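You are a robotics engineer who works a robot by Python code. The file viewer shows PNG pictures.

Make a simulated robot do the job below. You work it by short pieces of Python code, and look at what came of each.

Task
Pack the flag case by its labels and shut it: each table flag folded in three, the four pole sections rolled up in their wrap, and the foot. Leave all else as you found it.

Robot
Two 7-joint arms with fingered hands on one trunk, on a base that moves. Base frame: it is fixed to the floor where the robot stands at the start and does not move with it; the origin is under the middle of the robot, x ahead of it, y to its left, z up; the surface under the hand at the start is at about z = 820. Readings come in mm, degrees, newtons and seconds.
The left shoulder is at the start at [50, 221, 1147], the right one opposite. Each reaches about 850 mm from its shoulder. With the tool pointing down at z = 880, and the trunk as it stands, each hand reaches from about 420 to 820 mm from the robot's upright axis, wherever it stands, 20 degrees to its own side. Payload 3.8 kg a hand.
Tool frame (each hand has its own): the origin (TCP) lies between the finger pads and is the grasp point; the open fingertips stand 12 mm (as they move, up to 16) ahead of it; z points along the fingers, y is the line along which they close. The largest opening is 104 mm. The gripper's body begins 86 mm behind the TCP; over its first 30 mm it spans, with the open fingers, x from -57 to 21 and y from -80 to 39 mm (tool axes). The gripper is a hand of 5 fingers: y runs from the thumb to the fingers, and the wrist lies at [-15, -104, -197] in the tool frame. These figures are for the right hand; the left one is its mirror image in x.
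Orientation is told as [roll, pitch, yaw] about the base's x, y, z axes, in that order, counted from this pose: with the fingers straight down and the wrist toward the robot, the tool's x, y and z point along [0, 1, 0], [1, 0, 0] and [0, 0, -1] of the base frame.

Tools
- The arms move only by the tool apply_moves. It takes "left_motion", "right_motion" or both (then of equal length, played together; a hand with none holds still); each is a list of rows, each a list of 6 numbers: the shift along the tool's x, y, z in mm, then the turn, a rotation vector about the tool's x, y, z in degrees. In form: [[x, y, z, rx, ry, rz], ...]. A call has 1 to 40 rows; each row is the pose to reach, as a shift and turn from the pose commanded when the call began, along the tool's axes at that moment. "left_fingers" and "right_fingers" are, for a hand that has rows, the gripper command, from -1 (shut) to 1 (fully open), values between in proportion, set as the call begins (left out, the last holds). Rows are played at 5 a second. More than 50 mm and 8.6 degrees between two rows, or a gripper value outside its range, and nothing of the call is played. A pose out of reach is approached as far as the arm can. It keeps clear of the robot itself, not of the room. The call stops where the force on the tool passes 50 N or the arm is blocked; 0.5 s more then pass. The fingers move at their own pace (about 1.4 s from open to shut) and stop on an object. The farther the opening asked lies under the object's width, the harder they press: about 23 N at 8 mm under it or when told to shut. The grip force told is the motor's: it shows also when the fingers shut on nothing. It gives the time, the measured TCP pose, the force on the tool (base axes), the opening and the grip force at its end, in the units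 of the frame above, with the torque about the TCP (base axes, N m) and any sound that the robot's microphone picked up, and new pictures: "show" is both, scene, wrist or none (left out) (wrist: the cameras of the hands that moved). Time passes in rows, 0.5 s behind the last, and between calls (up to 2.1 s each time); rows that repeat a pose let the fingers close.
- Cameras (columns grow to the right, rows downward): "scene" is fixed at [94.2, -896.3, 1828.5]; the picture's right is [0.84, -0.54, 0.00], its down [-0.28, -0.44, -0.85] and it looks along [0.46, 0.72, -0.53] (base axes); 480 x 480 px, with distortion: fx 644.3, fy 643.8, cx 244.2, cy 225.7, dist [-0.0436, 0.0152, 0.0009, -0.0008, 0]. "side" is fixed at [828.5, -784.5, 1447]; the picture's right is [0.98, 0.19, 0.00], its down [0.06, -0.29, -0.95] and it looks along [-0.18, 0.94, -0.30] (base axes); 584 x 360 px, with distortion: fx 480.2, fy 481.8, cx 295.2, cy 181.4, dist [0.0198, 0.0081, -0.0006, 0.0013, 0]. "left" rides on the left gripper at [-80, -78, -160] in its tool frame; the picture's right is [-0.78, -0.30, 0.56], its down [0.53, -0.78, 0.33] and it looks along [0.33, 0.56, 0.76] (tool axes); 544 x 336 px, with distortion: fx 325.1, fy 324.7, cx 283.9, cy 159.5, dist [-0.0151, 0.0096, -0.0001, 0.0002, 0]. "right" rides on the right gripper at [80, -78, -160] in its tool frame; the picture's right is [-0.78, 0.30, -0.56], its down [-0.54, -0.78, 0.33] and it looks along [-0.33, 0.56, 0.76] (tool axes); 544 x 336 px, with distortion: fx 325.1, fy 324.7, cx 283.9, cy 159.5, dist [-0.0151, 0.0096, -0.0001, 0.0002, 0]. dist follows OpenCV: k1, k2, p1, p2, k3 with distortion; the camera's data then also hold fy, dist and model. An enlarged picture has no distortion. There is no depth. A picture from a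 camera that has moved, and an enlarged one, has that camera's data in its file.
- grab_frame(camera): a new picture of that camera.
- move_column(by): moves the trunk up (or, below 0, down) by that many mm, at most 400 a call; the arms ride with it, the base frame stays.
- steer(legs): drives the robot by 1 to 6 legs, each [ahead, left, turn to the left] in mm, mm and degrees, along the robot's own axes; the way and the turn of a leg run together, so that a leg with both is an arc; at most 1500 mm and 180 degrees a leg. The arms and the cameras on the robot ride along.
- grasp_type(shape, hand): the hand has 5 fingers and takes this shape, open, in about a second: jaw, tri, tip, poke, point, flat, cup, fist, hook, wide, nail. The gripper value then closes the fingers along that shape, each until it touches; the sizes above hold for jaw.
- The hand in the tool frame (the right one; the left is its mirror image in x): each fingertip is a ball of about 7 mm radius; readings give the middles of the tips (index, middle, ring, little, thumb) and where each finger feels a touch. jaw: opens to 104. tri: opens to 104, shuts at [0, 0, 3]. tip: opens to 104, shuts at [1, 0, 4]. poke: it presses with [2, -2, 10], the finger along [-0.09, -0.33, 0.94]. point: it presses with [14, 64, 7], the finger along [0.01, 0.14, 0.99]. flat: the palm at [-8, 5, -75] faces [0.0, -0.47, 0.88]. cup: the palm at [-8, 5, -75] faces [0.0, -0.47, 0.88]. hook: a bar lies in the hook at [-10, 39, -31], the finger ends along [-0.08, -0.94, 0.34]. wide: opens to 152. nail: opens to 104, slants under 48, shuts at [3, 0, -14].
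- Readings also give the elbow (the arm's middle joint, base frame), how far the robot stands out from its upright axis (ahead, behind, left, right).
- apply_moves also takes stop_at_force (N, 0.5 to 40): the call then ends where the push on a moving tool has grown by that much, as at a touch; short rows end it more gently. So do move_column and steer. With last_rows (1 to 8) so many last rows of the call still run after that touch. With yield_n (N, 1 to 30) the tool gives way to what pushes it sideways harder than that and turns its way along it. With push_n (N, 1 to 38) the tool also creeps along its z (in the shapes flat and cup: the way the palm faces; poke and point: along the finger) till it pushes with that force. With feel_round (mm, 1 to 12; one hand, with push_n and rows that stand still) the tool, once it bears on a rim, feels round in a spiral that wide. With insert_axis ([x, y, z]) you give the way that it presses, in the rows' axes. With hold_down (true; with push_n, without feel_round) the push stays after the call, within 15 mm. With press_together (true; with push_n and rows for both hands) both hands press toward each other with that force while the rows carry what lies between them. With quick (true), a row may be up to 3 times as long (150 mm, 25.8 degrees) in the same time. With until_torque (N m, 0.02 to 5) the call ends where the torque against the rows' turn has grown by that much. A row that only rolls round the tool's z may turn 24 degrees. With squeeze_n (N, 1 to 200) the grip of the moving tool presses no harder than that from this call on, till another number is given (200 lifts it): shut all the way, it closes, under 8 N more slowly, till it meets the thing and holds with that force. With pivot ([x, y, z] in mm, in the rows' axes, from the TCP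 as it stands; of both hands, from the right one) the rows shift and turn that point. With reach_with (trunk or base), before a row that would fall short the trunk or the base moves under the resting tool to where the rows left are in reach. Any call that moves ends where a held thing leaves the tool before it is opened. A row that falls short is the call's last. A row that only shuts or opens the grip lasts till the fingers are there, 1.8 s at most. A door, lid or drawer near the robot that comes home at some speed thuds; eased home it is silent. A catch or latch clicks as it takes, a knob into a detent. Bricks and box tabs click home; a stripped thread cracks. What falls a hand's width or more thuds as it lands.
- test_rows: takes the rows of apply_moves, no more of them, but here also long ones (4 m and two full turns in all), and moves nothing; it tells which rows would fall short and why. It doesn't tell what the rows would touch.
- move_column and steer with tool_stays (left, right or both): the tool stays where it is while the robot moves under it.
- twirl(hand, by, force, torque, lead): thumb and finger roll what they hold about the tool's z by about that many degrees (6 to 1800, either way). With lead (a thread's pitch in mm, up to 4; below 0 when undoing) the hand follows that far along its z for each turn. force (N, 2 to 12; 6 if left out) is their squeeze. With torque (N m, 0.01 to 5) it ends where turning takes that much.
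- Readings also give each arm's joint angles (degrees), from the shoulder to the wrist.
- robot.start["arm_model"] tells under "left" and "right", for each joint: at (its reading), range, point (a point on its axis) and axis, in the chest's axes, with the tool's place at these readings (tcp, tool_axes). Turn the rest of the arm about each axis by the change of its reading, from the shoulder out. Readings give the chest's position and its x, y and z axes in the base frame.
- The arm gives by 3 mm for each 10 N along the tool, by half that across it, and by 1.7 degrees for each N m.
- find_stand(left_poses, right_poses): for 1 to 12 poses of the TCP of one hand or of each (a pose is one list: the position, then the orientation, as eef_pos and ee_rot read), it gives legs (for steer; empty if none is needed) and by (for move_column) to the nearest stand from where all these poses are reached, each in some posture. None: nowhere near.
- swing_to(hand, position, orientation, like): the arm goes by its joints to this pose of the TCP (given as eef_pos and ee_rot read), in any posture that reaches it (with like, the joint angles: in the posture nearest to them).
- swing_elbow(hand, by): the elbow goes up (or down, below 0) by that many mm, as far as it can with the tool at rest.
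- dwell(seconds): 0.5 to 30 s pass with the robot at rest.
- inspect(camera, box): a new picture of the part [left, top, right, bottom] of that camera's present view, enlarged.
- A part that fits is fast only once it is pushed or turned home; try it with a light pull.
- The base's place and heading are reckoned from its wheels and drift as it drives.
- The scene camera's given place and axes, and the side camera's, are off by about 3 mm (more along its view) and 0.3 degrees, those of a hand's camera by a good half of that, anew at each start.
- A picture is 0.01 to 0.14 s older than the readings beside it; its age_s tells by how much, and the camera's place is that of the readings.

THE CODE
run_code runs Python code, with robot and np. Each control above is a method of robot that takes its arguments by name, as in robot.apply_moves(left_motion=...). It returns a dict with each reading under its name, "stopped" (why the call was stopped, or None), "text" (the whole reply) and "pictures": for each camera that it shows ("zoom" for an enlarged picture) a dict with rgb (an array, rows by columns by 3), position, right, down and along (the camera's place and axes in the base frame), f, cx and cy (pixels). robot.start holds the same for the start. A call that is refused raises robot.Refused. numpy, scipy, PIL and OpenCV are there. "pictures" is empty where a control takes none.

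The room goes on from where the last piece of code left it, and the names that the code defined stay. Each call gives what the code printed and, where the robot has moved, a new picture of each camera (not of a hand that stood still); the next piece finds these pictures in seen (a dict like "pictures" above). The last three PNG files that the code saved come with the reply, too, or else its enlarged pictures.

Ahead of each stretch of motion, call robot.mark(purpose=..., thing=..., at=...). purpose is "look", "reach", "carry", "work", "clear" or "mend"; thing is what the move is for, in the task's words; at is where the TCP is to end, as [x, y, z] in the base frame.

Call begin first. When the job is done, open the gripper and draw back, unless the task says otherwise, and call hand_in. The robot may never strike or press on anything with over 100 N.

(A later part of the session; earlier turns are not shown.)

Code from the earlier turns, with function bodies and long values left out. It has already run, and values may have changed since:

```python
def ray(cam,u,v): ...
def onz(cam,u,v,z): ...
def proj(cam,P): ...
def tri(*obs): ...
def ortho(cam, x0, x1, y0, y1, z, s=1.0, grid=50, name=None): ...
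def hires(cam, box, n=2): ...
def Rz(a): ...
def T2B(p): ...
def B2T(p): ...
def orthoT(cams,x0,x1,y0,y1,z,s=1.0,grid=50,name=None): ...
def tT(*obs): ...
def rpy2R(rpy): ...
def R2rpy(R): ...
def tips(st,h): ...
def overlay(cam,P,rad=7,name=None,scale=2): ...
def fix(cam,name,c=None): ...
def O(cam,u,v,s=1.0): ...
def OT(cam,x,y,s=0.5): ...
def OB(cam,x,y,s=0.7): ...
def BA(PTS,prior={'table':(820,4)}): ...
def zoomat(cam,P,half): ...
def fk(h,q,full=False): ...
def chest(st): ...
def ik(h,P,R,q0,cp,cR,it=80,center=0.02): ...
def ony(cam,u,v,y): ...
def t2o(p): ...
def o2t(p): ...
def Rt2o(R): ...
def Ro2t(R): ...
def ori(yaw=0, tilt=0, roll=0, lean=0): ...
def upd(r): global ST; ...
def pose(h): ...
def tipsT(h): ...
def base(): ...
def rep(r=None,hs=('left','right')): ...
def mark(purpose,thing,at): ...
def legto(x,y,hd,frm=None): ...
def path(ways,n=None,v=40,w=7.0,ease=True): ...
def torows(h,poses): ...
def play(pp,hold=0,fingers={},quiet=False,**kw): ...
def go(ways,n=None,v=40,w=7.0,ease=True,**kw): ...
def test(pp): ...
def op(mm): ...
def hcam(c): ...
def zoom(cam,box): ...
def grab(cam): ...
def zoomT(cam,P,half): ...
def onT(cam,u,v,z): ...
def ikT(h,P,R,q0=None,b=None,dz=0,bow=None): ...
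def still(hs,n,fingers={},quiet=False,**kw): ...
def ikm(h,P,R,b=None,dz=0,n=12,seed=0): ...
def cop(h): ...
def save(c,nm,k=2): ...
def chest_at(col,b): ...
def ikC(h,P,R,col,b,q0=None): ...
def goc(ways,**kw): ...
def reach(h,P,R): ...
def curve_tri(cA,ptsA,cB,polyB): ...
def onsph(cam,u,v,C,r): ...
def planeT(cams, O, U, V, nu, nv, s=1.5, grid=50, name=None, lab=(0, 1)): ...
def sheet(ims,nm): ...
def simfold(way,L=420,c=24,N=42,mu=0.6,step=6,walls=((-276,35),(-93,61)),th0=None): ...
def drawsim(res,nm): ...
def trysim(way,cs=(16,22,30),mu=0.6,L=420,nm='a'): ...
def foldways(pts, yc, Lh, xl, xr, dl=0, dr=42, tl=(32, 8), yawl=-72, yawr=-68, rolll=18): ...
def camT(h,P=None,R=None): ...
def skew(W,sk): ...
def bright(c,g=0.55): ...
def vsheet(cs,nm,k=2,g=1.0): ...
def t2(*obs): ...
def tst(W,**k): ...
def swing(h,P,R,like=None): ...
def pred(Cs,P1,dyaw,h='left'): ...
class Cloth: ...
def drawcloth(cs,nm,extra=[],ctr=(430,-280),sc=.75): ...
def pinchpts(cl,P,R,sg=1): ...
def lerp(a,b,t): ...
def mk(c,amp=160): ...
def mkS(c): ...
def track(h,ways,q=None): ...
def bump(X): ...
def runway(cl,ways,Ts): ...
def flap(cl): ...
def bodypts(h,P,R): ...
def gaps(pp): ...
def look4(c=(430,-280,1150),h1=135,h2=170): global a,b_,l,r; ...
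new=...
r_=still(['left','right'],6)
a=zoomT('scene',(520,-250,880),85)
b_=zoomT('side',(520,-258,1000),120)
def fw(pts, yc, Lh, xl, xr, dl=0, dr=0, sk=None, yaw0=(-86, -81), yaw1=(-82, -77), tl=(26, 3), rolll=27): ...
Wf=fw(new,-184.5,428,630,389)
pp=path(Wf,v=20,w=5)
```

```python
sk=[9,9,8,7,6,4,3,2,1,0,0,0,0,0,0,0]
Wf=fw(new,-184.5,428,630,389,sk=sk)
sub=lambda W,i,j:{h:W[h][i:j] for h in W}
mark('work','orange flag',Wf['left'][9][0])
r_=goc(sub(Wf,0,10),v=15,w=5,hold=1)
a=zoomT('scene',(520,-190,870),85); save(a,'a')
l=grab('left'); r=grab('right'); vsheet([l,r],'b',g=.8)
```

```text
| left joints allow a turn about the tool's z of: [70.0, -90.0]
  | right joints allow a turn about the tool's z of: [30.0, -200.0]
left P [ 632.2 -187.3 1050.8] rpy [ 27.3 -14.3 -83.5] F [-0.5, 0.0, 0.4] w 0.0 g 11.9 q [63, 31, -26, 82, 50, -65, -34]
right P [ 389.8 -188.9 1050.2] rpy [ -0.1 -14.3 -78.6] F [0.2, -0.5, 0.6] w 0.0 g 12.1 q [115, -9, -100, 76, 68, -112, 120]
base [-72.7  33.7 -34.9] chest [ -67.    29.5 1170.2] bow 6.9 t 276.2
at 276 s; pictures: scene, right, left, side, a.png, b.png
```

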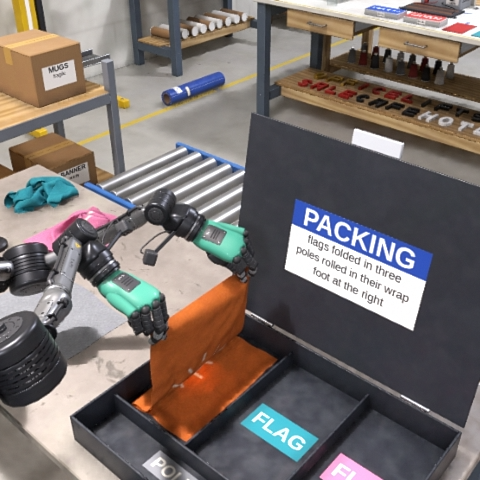

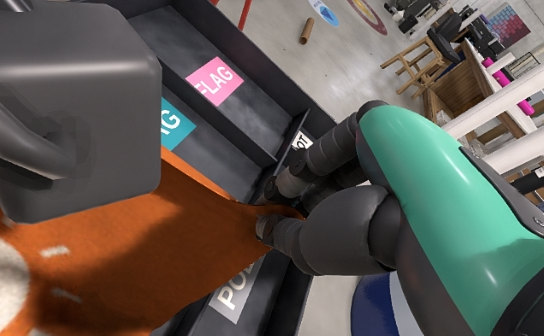

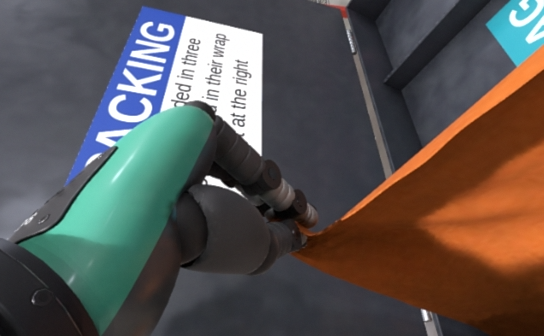

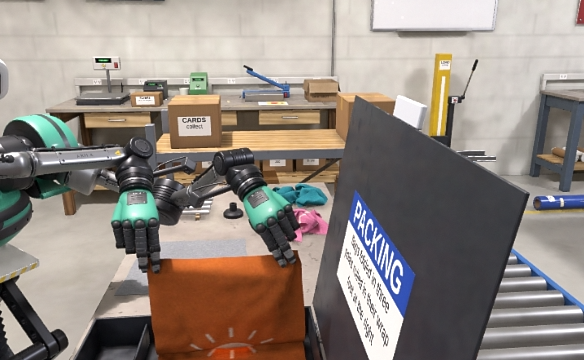

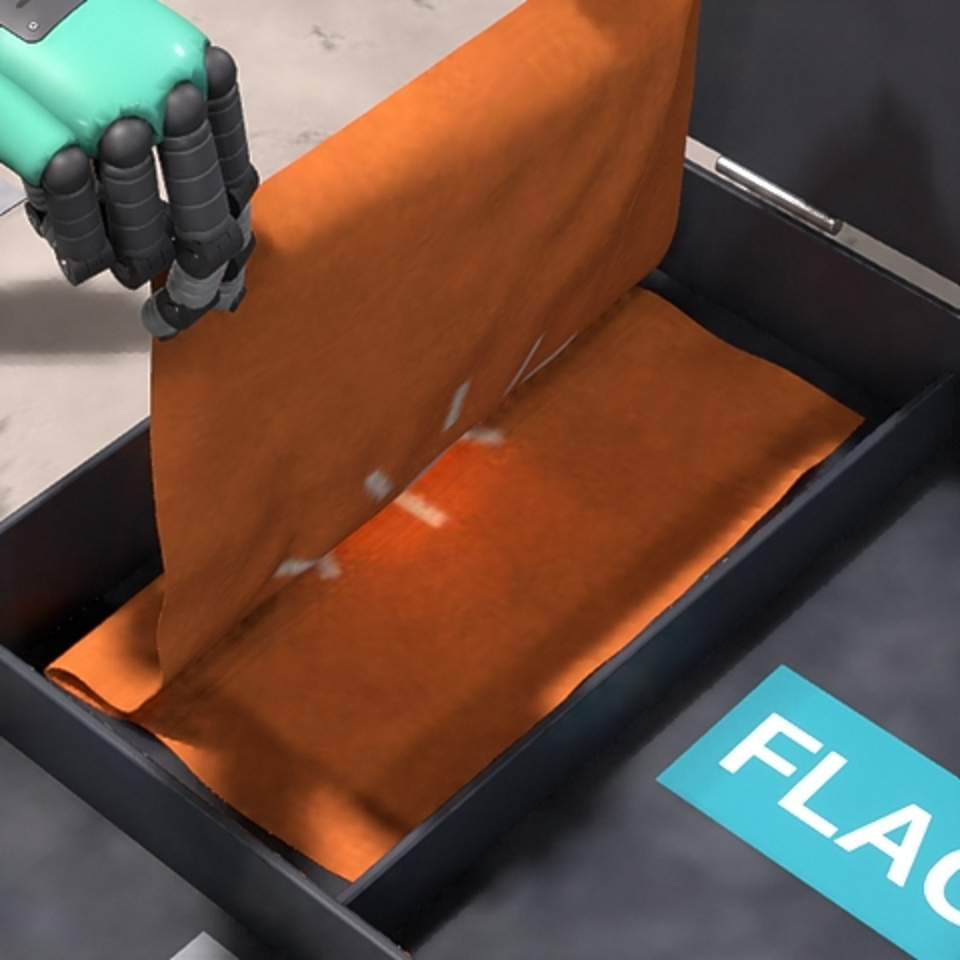

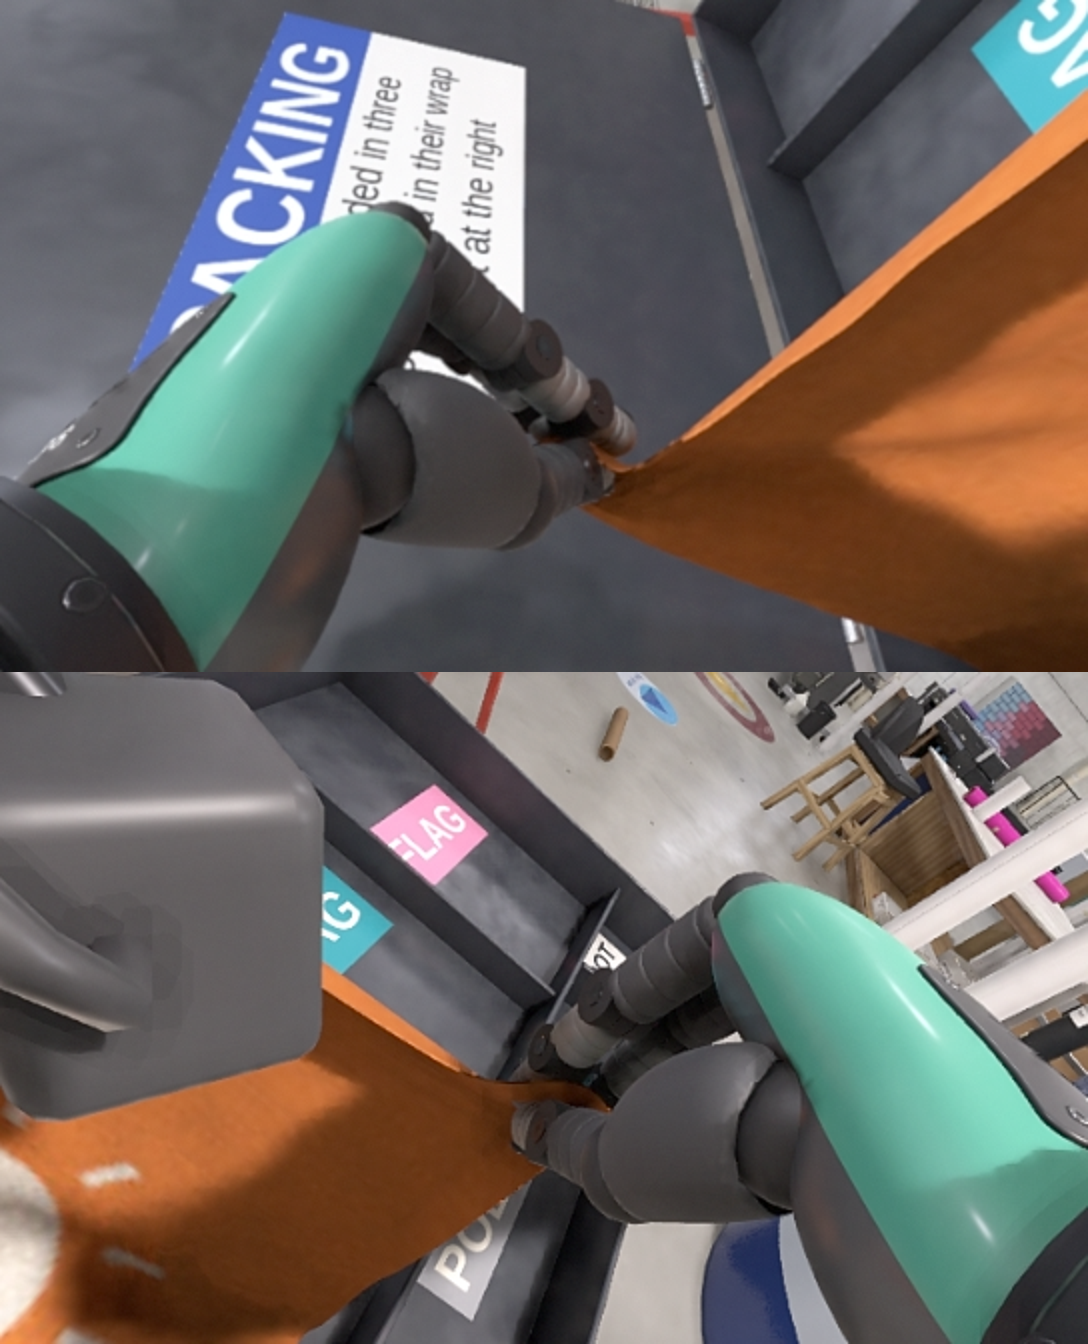

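```python
print(onT(a,48/2,668/2,834).round(),onT(a,863/2,420/2,830).round(),onT(a,350/2,882/2,830).round())
mark('work','orange flag',Wf['left'][14][0])
r_=goc(sub(Wf,10,15),v=14,w=5,hold=1)
a=zoomT('scene',(520,-190,870),85); save(a,'a')
l=grab('left'); r=grab('right'); vsheet([l,r],'b',g=.8)
```

```text
[ 374. -111.  834.] [ 670. -250.  830.] [ 382. -258.  830.]
  | left joints allow a turn about the tool's z of: [60.0, -70.0]
  | right joints allow a turn about the tool's z of: [40.0, -190.0]
left P [ 630.1 -168.7  876.6] rpy [ 27.3  -3.5 -82.1] F [-0.6, 0.4, -0.4] w 0.0 g 11.8 q [51, 30, -33, 75, 43, -55, -36]
right P [ 387.8 -170.1  875.8] rpy [  0.   -3.4 -76.7] F [1.2, -0.1, 0.5] w 0.0 g 11.6 q [87, -8, -97, 74, 48, -105, 122]
base [-72.7  33.6 -34.9] chest [ -67.    31.  1171.9] bow 6.9 t 280.6
at 281 s; pictures: scene, right, left, side, a.png, b.png
```

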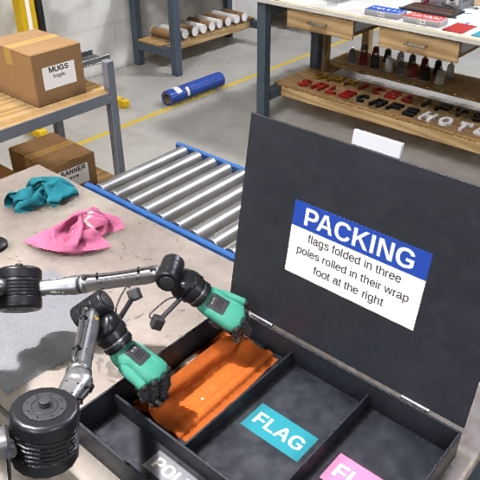

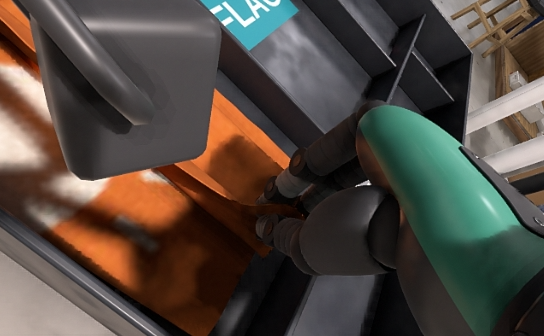

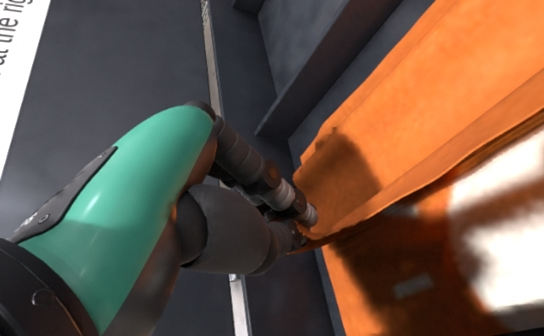

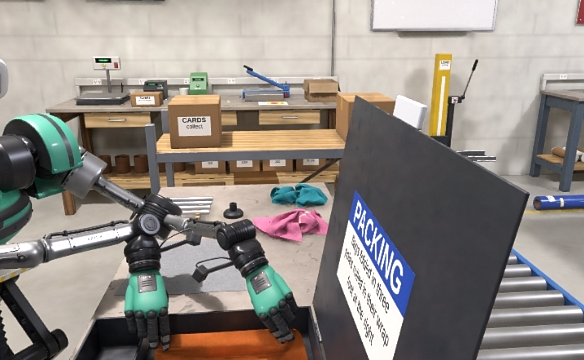

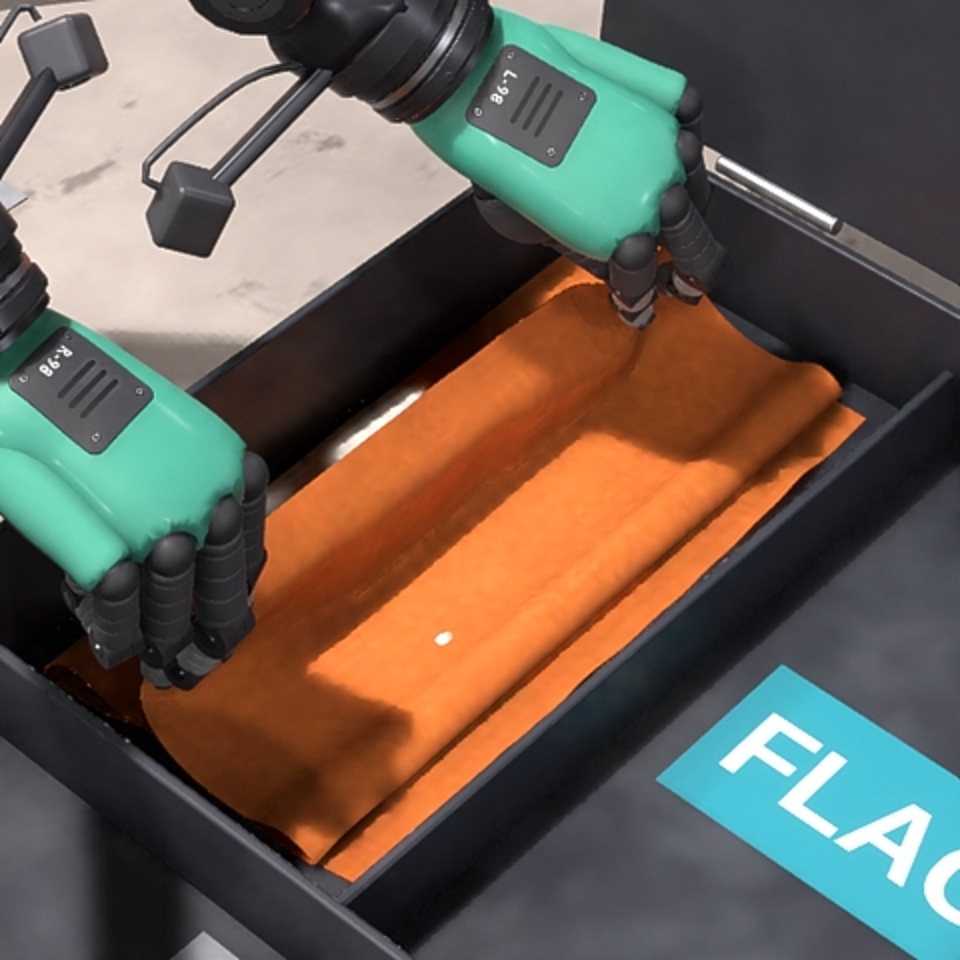

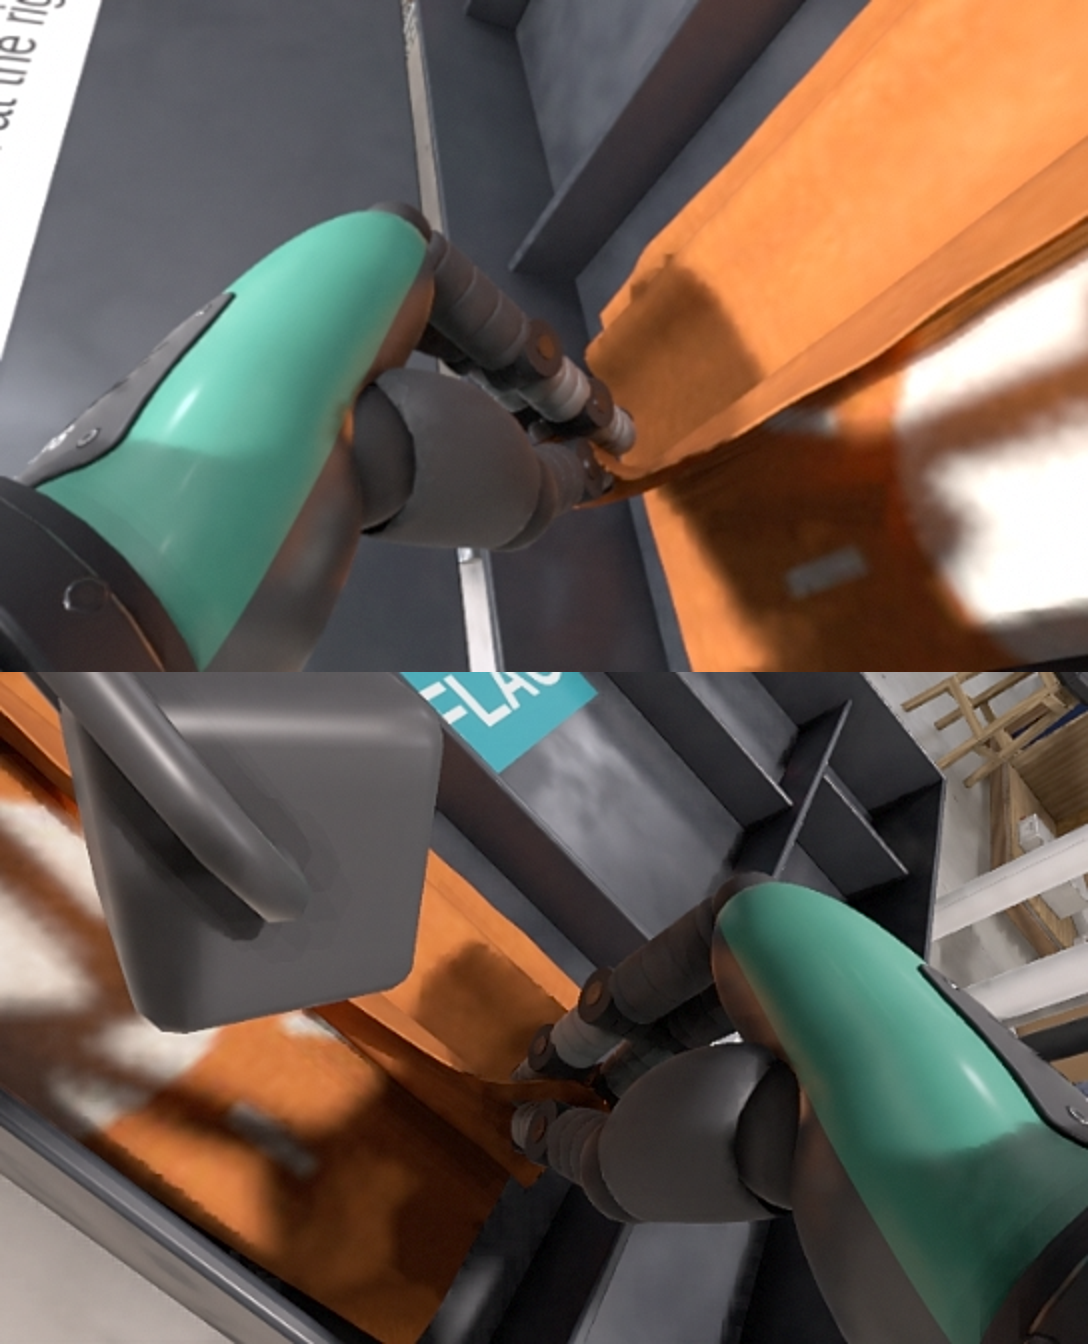

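```python
print(onT(a,315/2,865/2,833).round(),onT(a,838/2,395/2,835).round())
We=fw([(-157,36),(-143,25)],-184.5,428,630,389)
r_=goc(We,v=10,hold=1,stop_at_force=6)
a=zoomT('scene',(520,-190,870),85); save(a,'a')
if not r_['stopped']:
    mark('clear','orange flag',[630,-143,930])
    r_=still(['left','right'],3,fingers={'left':op(14),'right':op(14)},quiet=True)
    Pl,Rl=pose('left');Pr,Rr=pose('right')
    r_=goc({'left':[(Pl+[-4,0,25],Rl),(Pl+[-8,2,85],Rl)],'right':[(Pr+[0,0,25],Rr),(Pr+[-8,2,85],Rr)]},v=14,hold=1)
a=zoomT('scene',(520,-190,870),85); save(a,'b')
l=grab('left'); r=grab('right'); vsheet([l,r],'c',g=.8)
```

```text
[ 377. -246.  833.] [ 670. -237.  835.]
  | left joints allow a turn about the tool's z of: [70.0, -70.0]
  | right joints allow a turn about the tool's z of: [20.0, -190.0]
left P [ 629.  -144.6  853.2] rpy [ 27.  -3. -82.] F [0.3, 0.1, 0.1] w 0.0 g 12.0 q [47, 33, -32, 77, 45, -53, -38]
right P [ 390.2 -141.5  853.3] rpy [  0.5  -3.2 -76.8] F [0.2, 0.0, 1.0] w 0.0 g 12.4 q [82, -12, -96, 70, 44, -105, 122]
base [-72.7  33.7 -34.9] chest [ -68.6   30.3 1172.9] bow 6.8 t 282.9
  | left joints allow a turn about the tool's z of: [70.0, -80.0]
  | right joints allow a turn about the tool's z of: [30.0, -200.0]
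left P [ 621.7 -142.9  938.7] rpy [ 27.  -3. -82.] F [0.1, 0.0, -0.5] w 15.1 g 0.1 q [52, 36, -30, 84, 46, -64, -34]
right P [ 383.7 -140.2  937.1] rpy [  0.4  -3.2 -76.8] F [-0.2, 0.6, 0.0] w 16.3 g 0.0 q [91, -10, -91, 77, 51, -112, 122]
base [-72.7  33.7 -34.9] chest [ -68.8   29.5 1173.9] bow 6.8 t 286.6
at 287 s; pictures: scene, right, left, side, a.png, b.png, c.png
```

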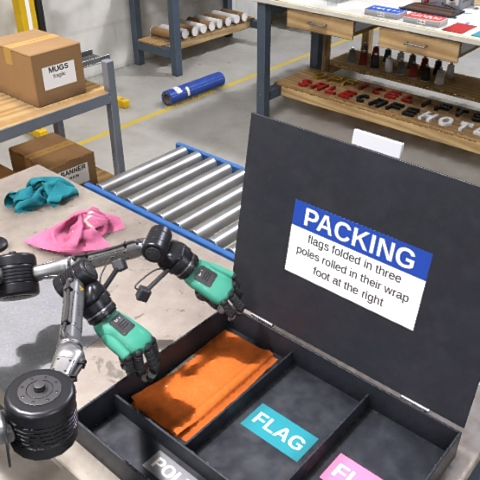

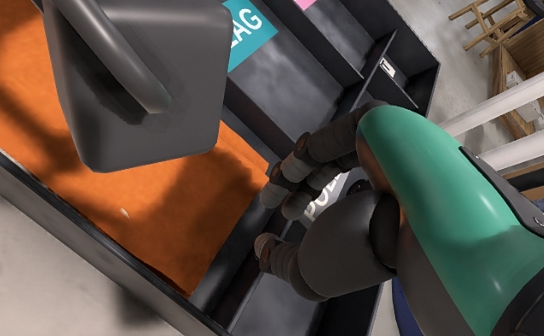

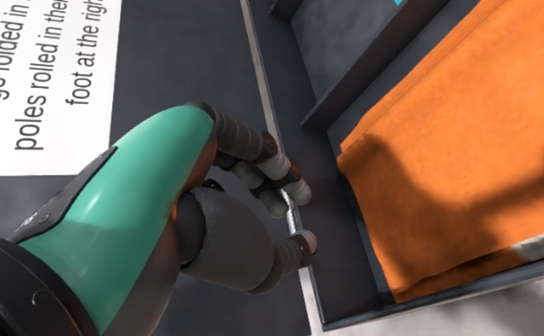

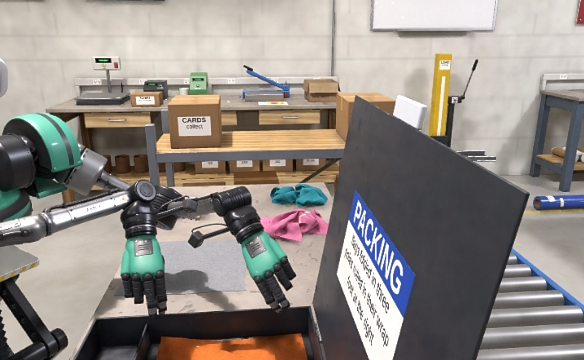

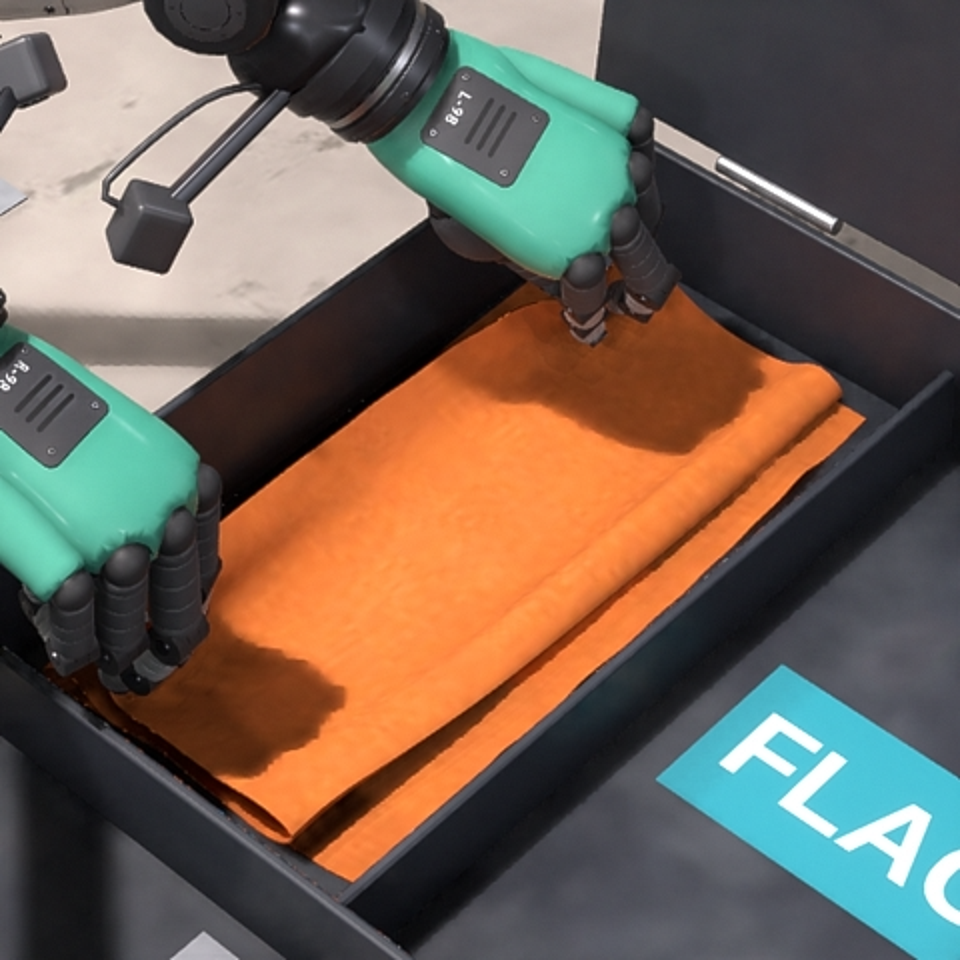

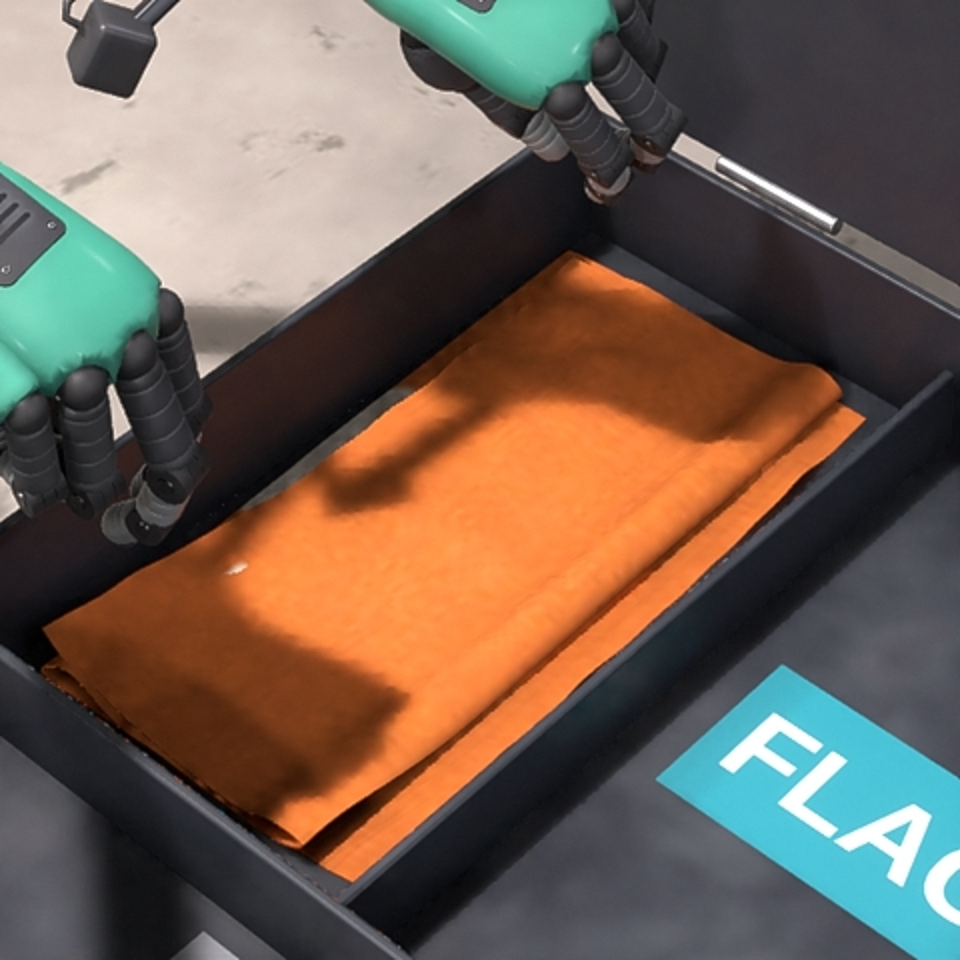

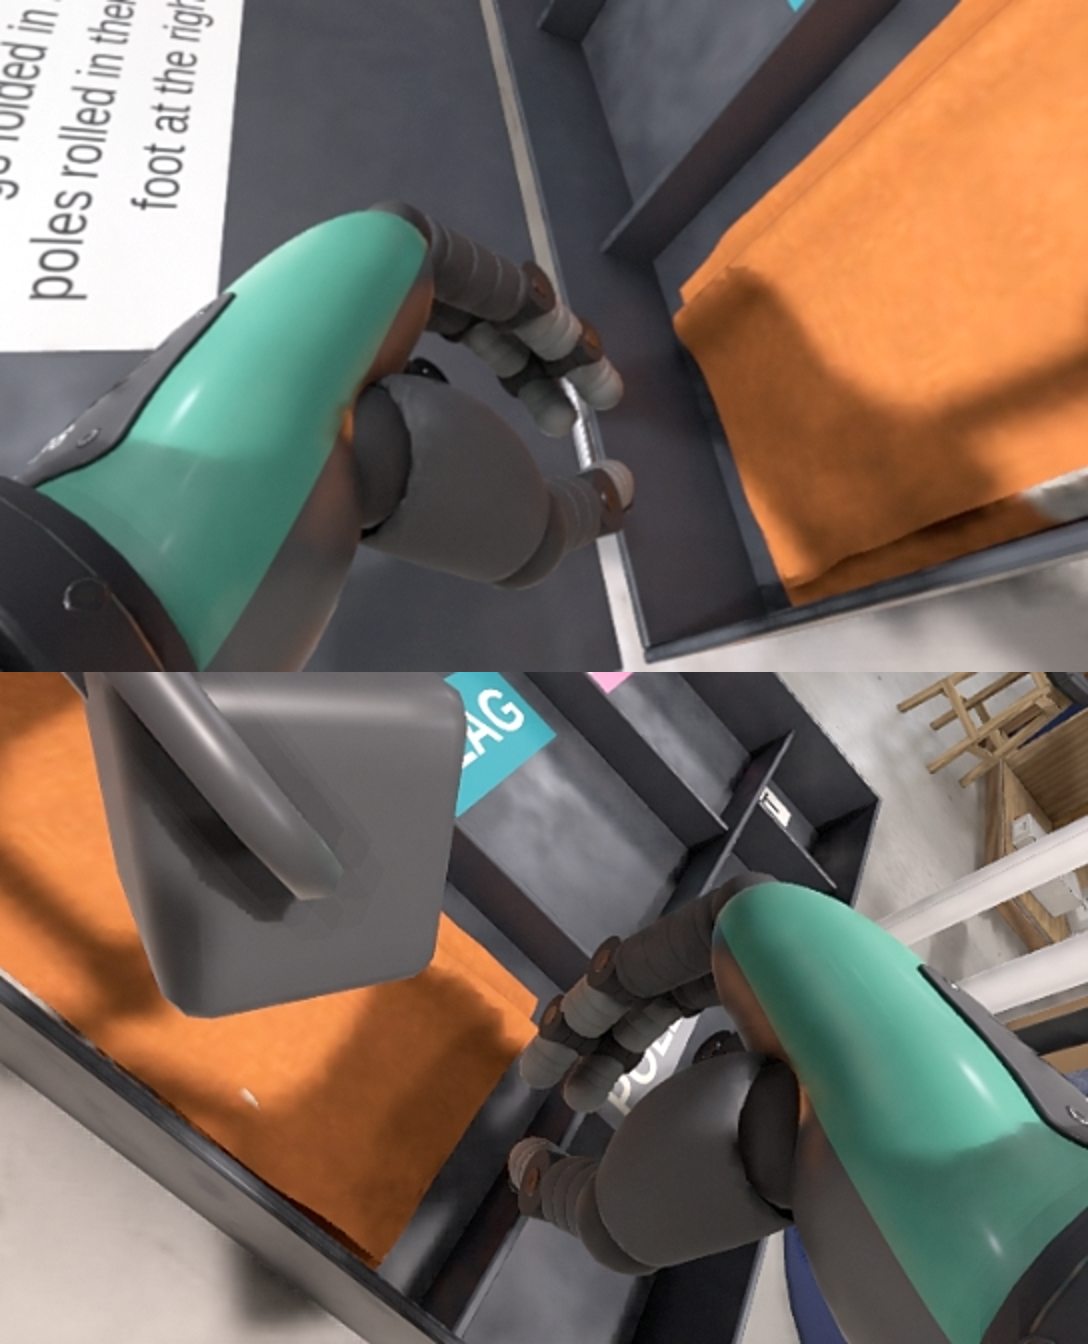

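```python
a=zoomT('scene',(690,520,830),58); save(a,'a')
b_=zoomT('side',(690,520,830),32); save(b_,'b')
c_=zoomT('side',(760,800,830),26); save(bright(c_,.8),'c')
```

```text
at 287 s; pictures: a.png, b.png, c.png
```

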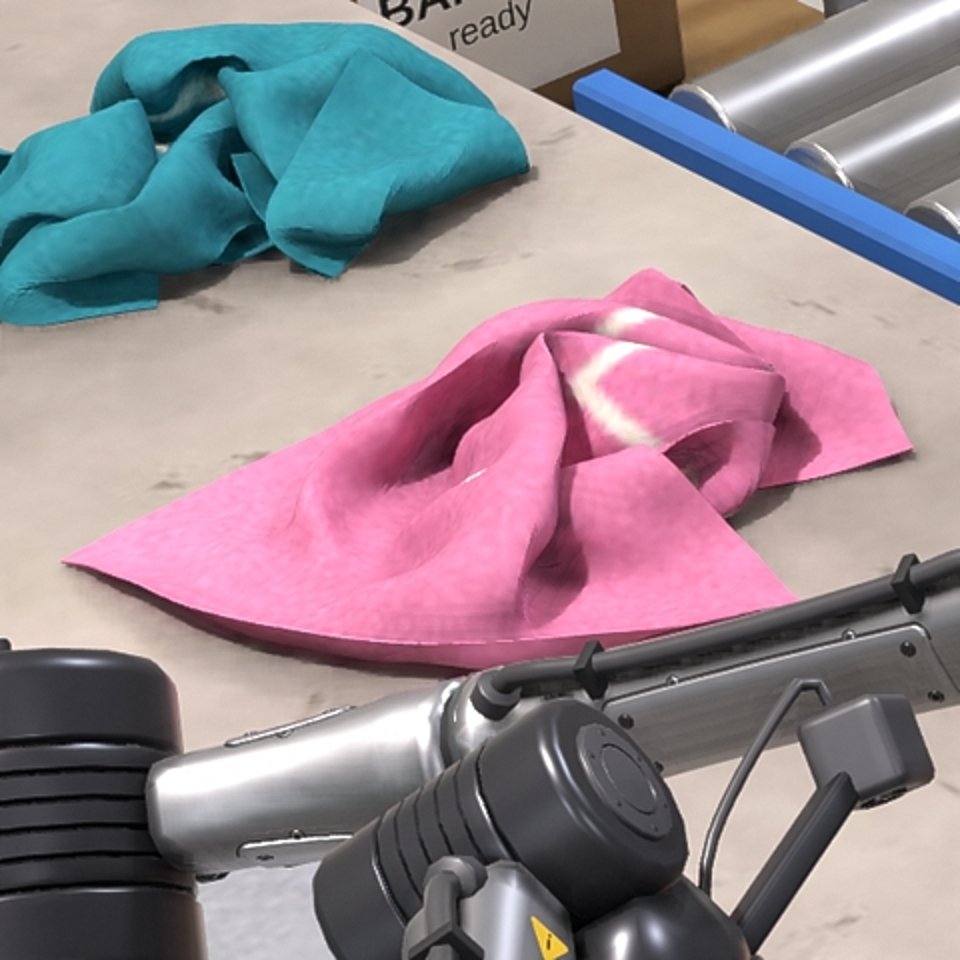

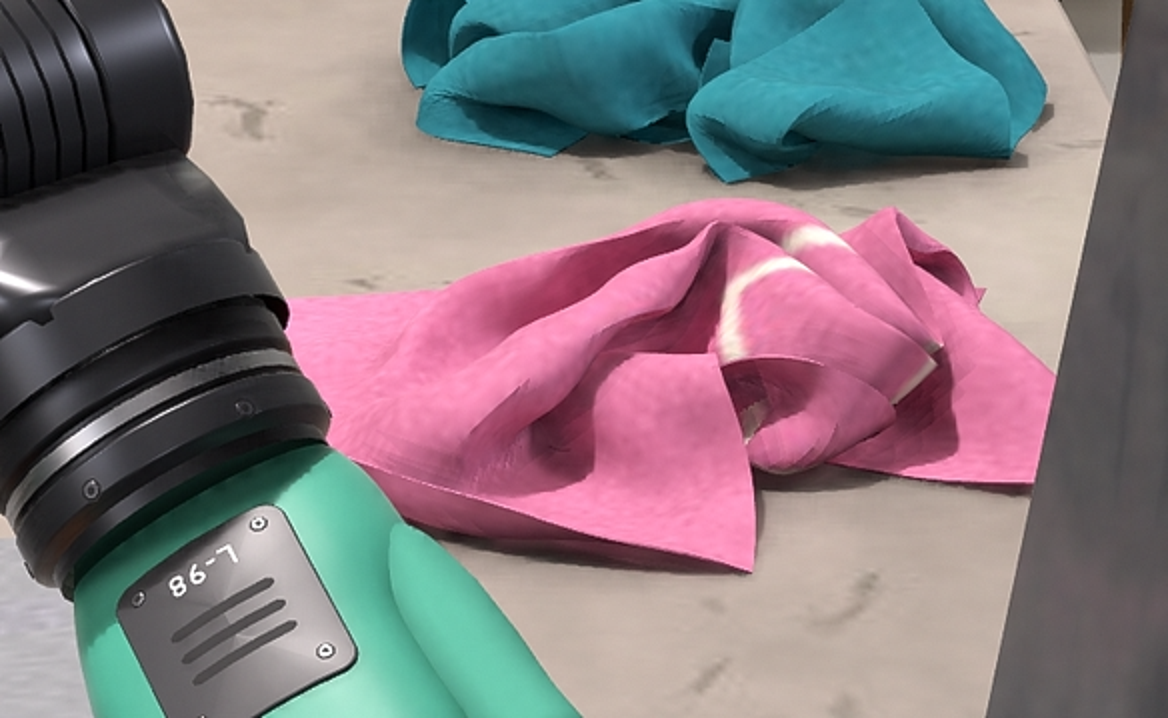

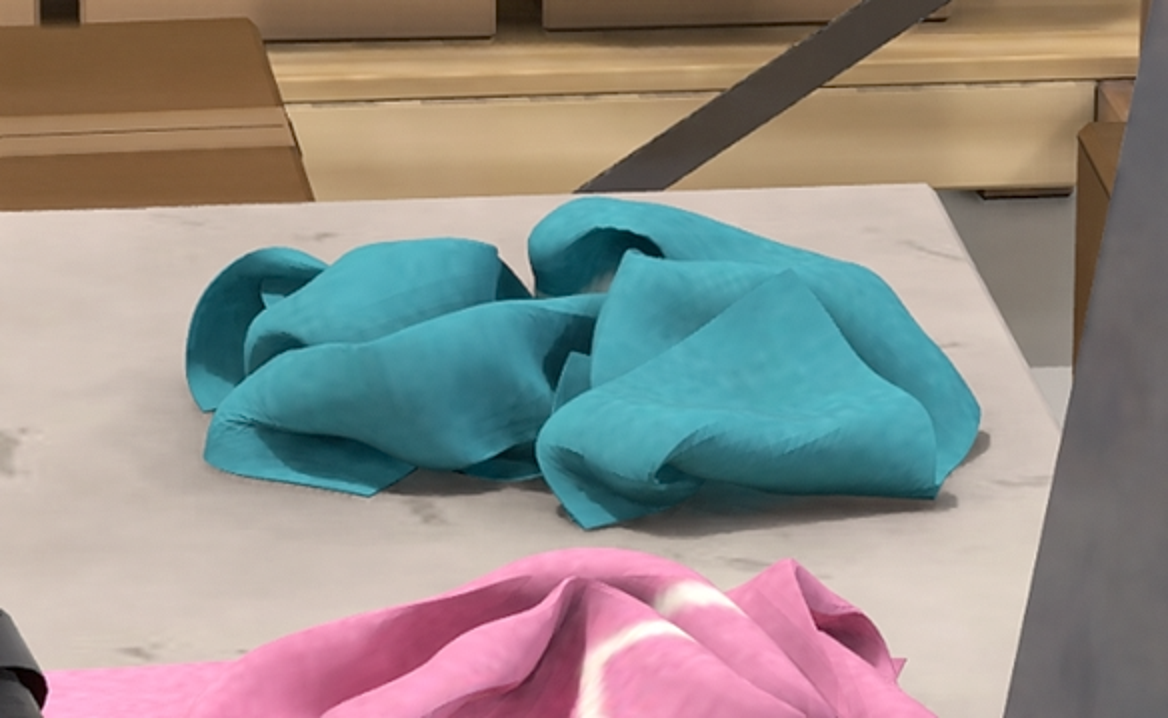

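```python
def relto(P,R,b1,b0=None):
    # pose (P,R) meant for stand b1, expressed for the present stand
    b0=base() if b0 is None else b0;M=Rz(np.radians(b0[2]-b1[2]))
    return M@(np.array(P,float)-[b1[0],b1[1],0])+[b0[0],b0[1],0],M@R
P1=np.array([567,607,822.]);P2=np.array([721,392,822.]);E_=(P2-P1)/np.linalg.norm(P2-P1);N_=np.array([-E_[1],E_[0],0]);print(E_,N_,np.degrees(np.arctan2(N_[1],N_[0])))
b1=np.array([-10,400,0.])
preL=(P1+15*E_-110*N_+[0,0,135],ori(28,30,0));preR=(P2-15*E_-110*N_+[0,0,135],ori(44,30,0))
qn=[60,20,-40,90,40,-70,60]
for col in (18,-40):
  for h,(P,R) in (('left',preL),('right',preR),('left',(P1+40*E_+[0,0,12],ori(25,42,0))),('right',(P2-40*E_+[0,0,12],ori(47,42,0)))):
    print(col,h,P.round(),ikC(h,P,R,col,b1,qn))
L1=relto(*preL,b1);R1=relto(*preR,b1);print(L1[0].round(),R2rpy(L1[1]).round(),R1[0].round(),R2rpy(R1[1]).round())
W={'left':[([590,-130,1000],ori(-55,14,18)),L1],'right':[([400,-250,990],ori(-35,14,0)),R1]}
pp=path(W,v=35,w=6.5);print(gaps(pp),tst(W,v=35,w=6.5));print(track('left',W['left']),track('right',W['right']))
```

```text
[ 0.6 -0.8  0. ] [0.8 0.6 0. ] 35.61323262226298
18 left [486. 531. 957.] ([26, 16, -42, 126, -38, -100, 55], 0.0, 0.0, array([149., 684., 904.]), array([ 312.,  455., 1076.]))
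18 right [623. 340. 957.] ([55, 38, -48, 93, 66, -36, -9], 0.0, 0.0, array([ 229.,   16., 1020.]), array([ 497.,  198., 1076.]))
18 left [590. 574. 834.] ([29, 26, -50, 97, -44, -73, 84], 0.0, 0.0, array([158., 729., 923.]), array([394., 499., 911.]))
18 right [698. 425. 834.] ([74, 16, -97, 45, 35, 20, 43], 0.0, 0.0, array([ 300.,  127., 1052.]), array([566., 261., 911.]))
-40 left [486. 531. 957.] ([28, 2, -35, 133, -48, -101, 36], 0.0, 0.0, array([163., 613., 828.]), array([ 312.,  455., 1076.]))
-40 right [623. 340. 957.] ([61, 40, -43, 101, 64, -45, -1], 0.0, 0.0, array([253.,   6., 966.]), array([ 497.,  198., 1076.]))
-40 left [590. 574. 834.] ([34, 29, -47, 110, -40, -79, 75], 0.0, 0.0, array([178., 743., 863.]), array([394., 499., 911.]))
-40 right [698. 425. 834.] ([85, 27, -97, 68, 55, 9, 26], 0.0, 0.0, array([ 319.,   73., 1022.]), array([566., 261., 911.]))
[ 409. -143.  957.] [  0. -30.  -7.] [ 412. -378.  957.] [  0. -30.   9.]
[24, 23, 22, 21, 22, 23, 26, 31, 34, 35, 35, 35, 40, 49, 62, 69] every row is in reach
([18, 8, -36, 126, -45, -93, 48], 0, array([171., 161., 889.])) ([69, 45, -69, 93, 72, -25, -1], 0, array([-101., -445., 1075.]))
at 287 s; pictures: scene, side
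```

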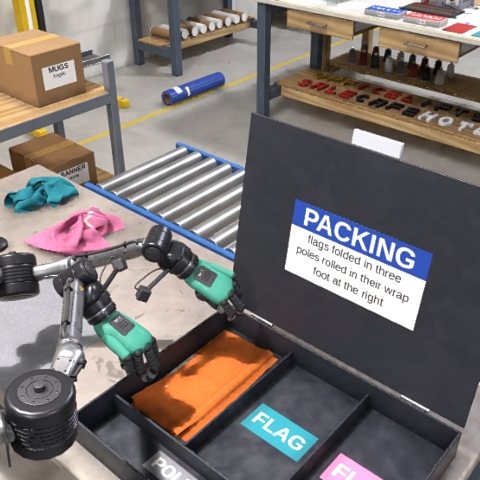

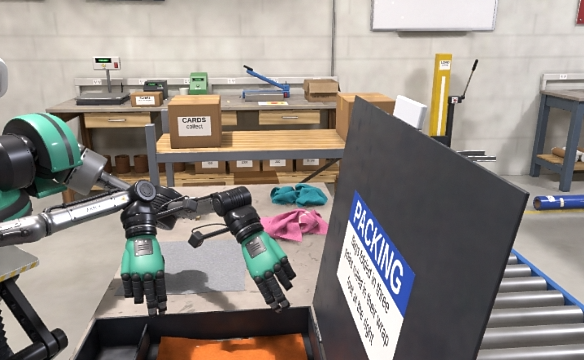

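```python
b1=np.array([-40,330,15.])
for h,(P,R) in (('left',preL),('right',preR),('left',(P1+40*E_+[0,0,12],ori(25,42,0))),('right',(P2-40*E_+[0,0,12],ori(47,42,0)))):
    print(h,P.round(),ikC(h,P,R,18,b1,qn))
preL=(preL[0]+[0,0,15],preL[1]);preR=(preR[0]+[0,0,15],preR[1])
L1=relto(*preL,b1);R1=relto(*preR,b1);print(L1[0].round(),R1[0].round())
W={'left':[([570,-160,1000],ori(-58,14,18)),L1],'right':[([385,-280,990],ori(-45,14,0)),R1]}
pp=path(W,v=35,w=6.5);print(gaps(pp),tst(W,v=35,w=6.5));print(track('left',W['left']),track('right',W['right']),legto(*b1))
```

```text
left [486. 531. 957.] ([47, 22, -56, 114, -16, -92, 66], 0.0, 0.0, array([110., 691., 965.]), array([ 312.,  455., 1076.]))
right [623. 340. 957.] ([49, 48, -42, 98, 53, -34, 9], 0.0, 0.0, array([ 264.,  -30., 1027.]), array([ 497.,  198., 1076.]))
left [590. 574. 834.] ([42, 16, -57, 78, -40, -57, 85], 0.0, 0.0, array([106., 657., 943.]), array([394., 499., 911.]))
right [698. 425. 834.] ([68, 28, -84, 53, 47, 12, 26], 0.0, 0.0, array([ 321.,   82., 1039.]), array([566., 261., 911.]))
[ 420. -240.  972.] [ 362. -467.  972.]
[23, 18, 13, 8, 4, 3, 7, 14, 23, 32, 42, 53, 64, 69] every row is in reach
([46, 21, -53, 114, -17, -92, 62], 0, array([293., 145., 962.])) ([69, 57, -68, 99, 53, -26, 24], 0, array([-157., -458., 1095.])) [-19.6, 307.2, 49.9]
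at 287 s; pictures: scene, side
```

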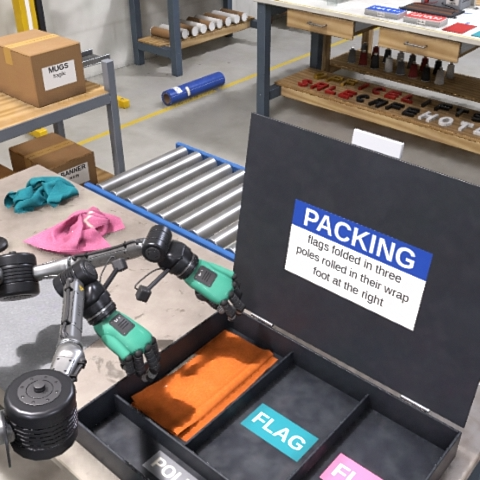

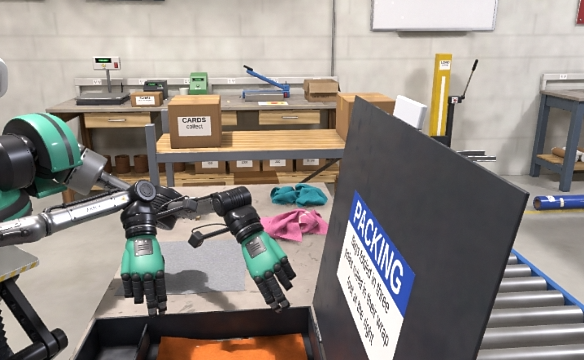

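```python
W={'left':[([590,-150,1000],ori(-60,14,18)),L1],'right':[([370,-310,990],ori(-42,14,0)),R1]}
pp=path(W,v=38,w=7);print(gaps(pp))
mark('reach','pink flag',preL[0])
r_=goc(W,v=38,w=7,fingers={'left':op(36),'right':op(36)},squeeze_n=12,quiet=True)
if r_ is not None:
    r_=upd(robot.steer(legs=[legto(*b1)])); rep(r_)
l=grab('left'); r=grab('right'); save(l,'a'); save(r,'b')
a=zoomT('scene',(690,520,830),58); save(a,'c')
```

```text
[22, 19, 21, 28, 40, 54, 69, 77, 79, 76, 72, 69, 69]
left P [484.6 535.7 973. ] rpy [ -0.1 -29.6  28.4] F [0.1, 0.0, 0.6] w 36.5 g 0.0 q [37, 13, -44, 114, -24, -89, 52]
right P [620.3 341.3 972.2] rpy [  0.2 -29.9  43.8] F [-0.5, -0.7, 0.8] w 37.1 g 0.0 q [101, 58, -108, 100, 39, -15, 55]
base [-38.9 330.8  15.5] chest [ -34.4  332.9 1172.2] bow 6.9 t 292.5
at 292 s; pictures: scene, right, left, side, a.png, b.png, c.png
```

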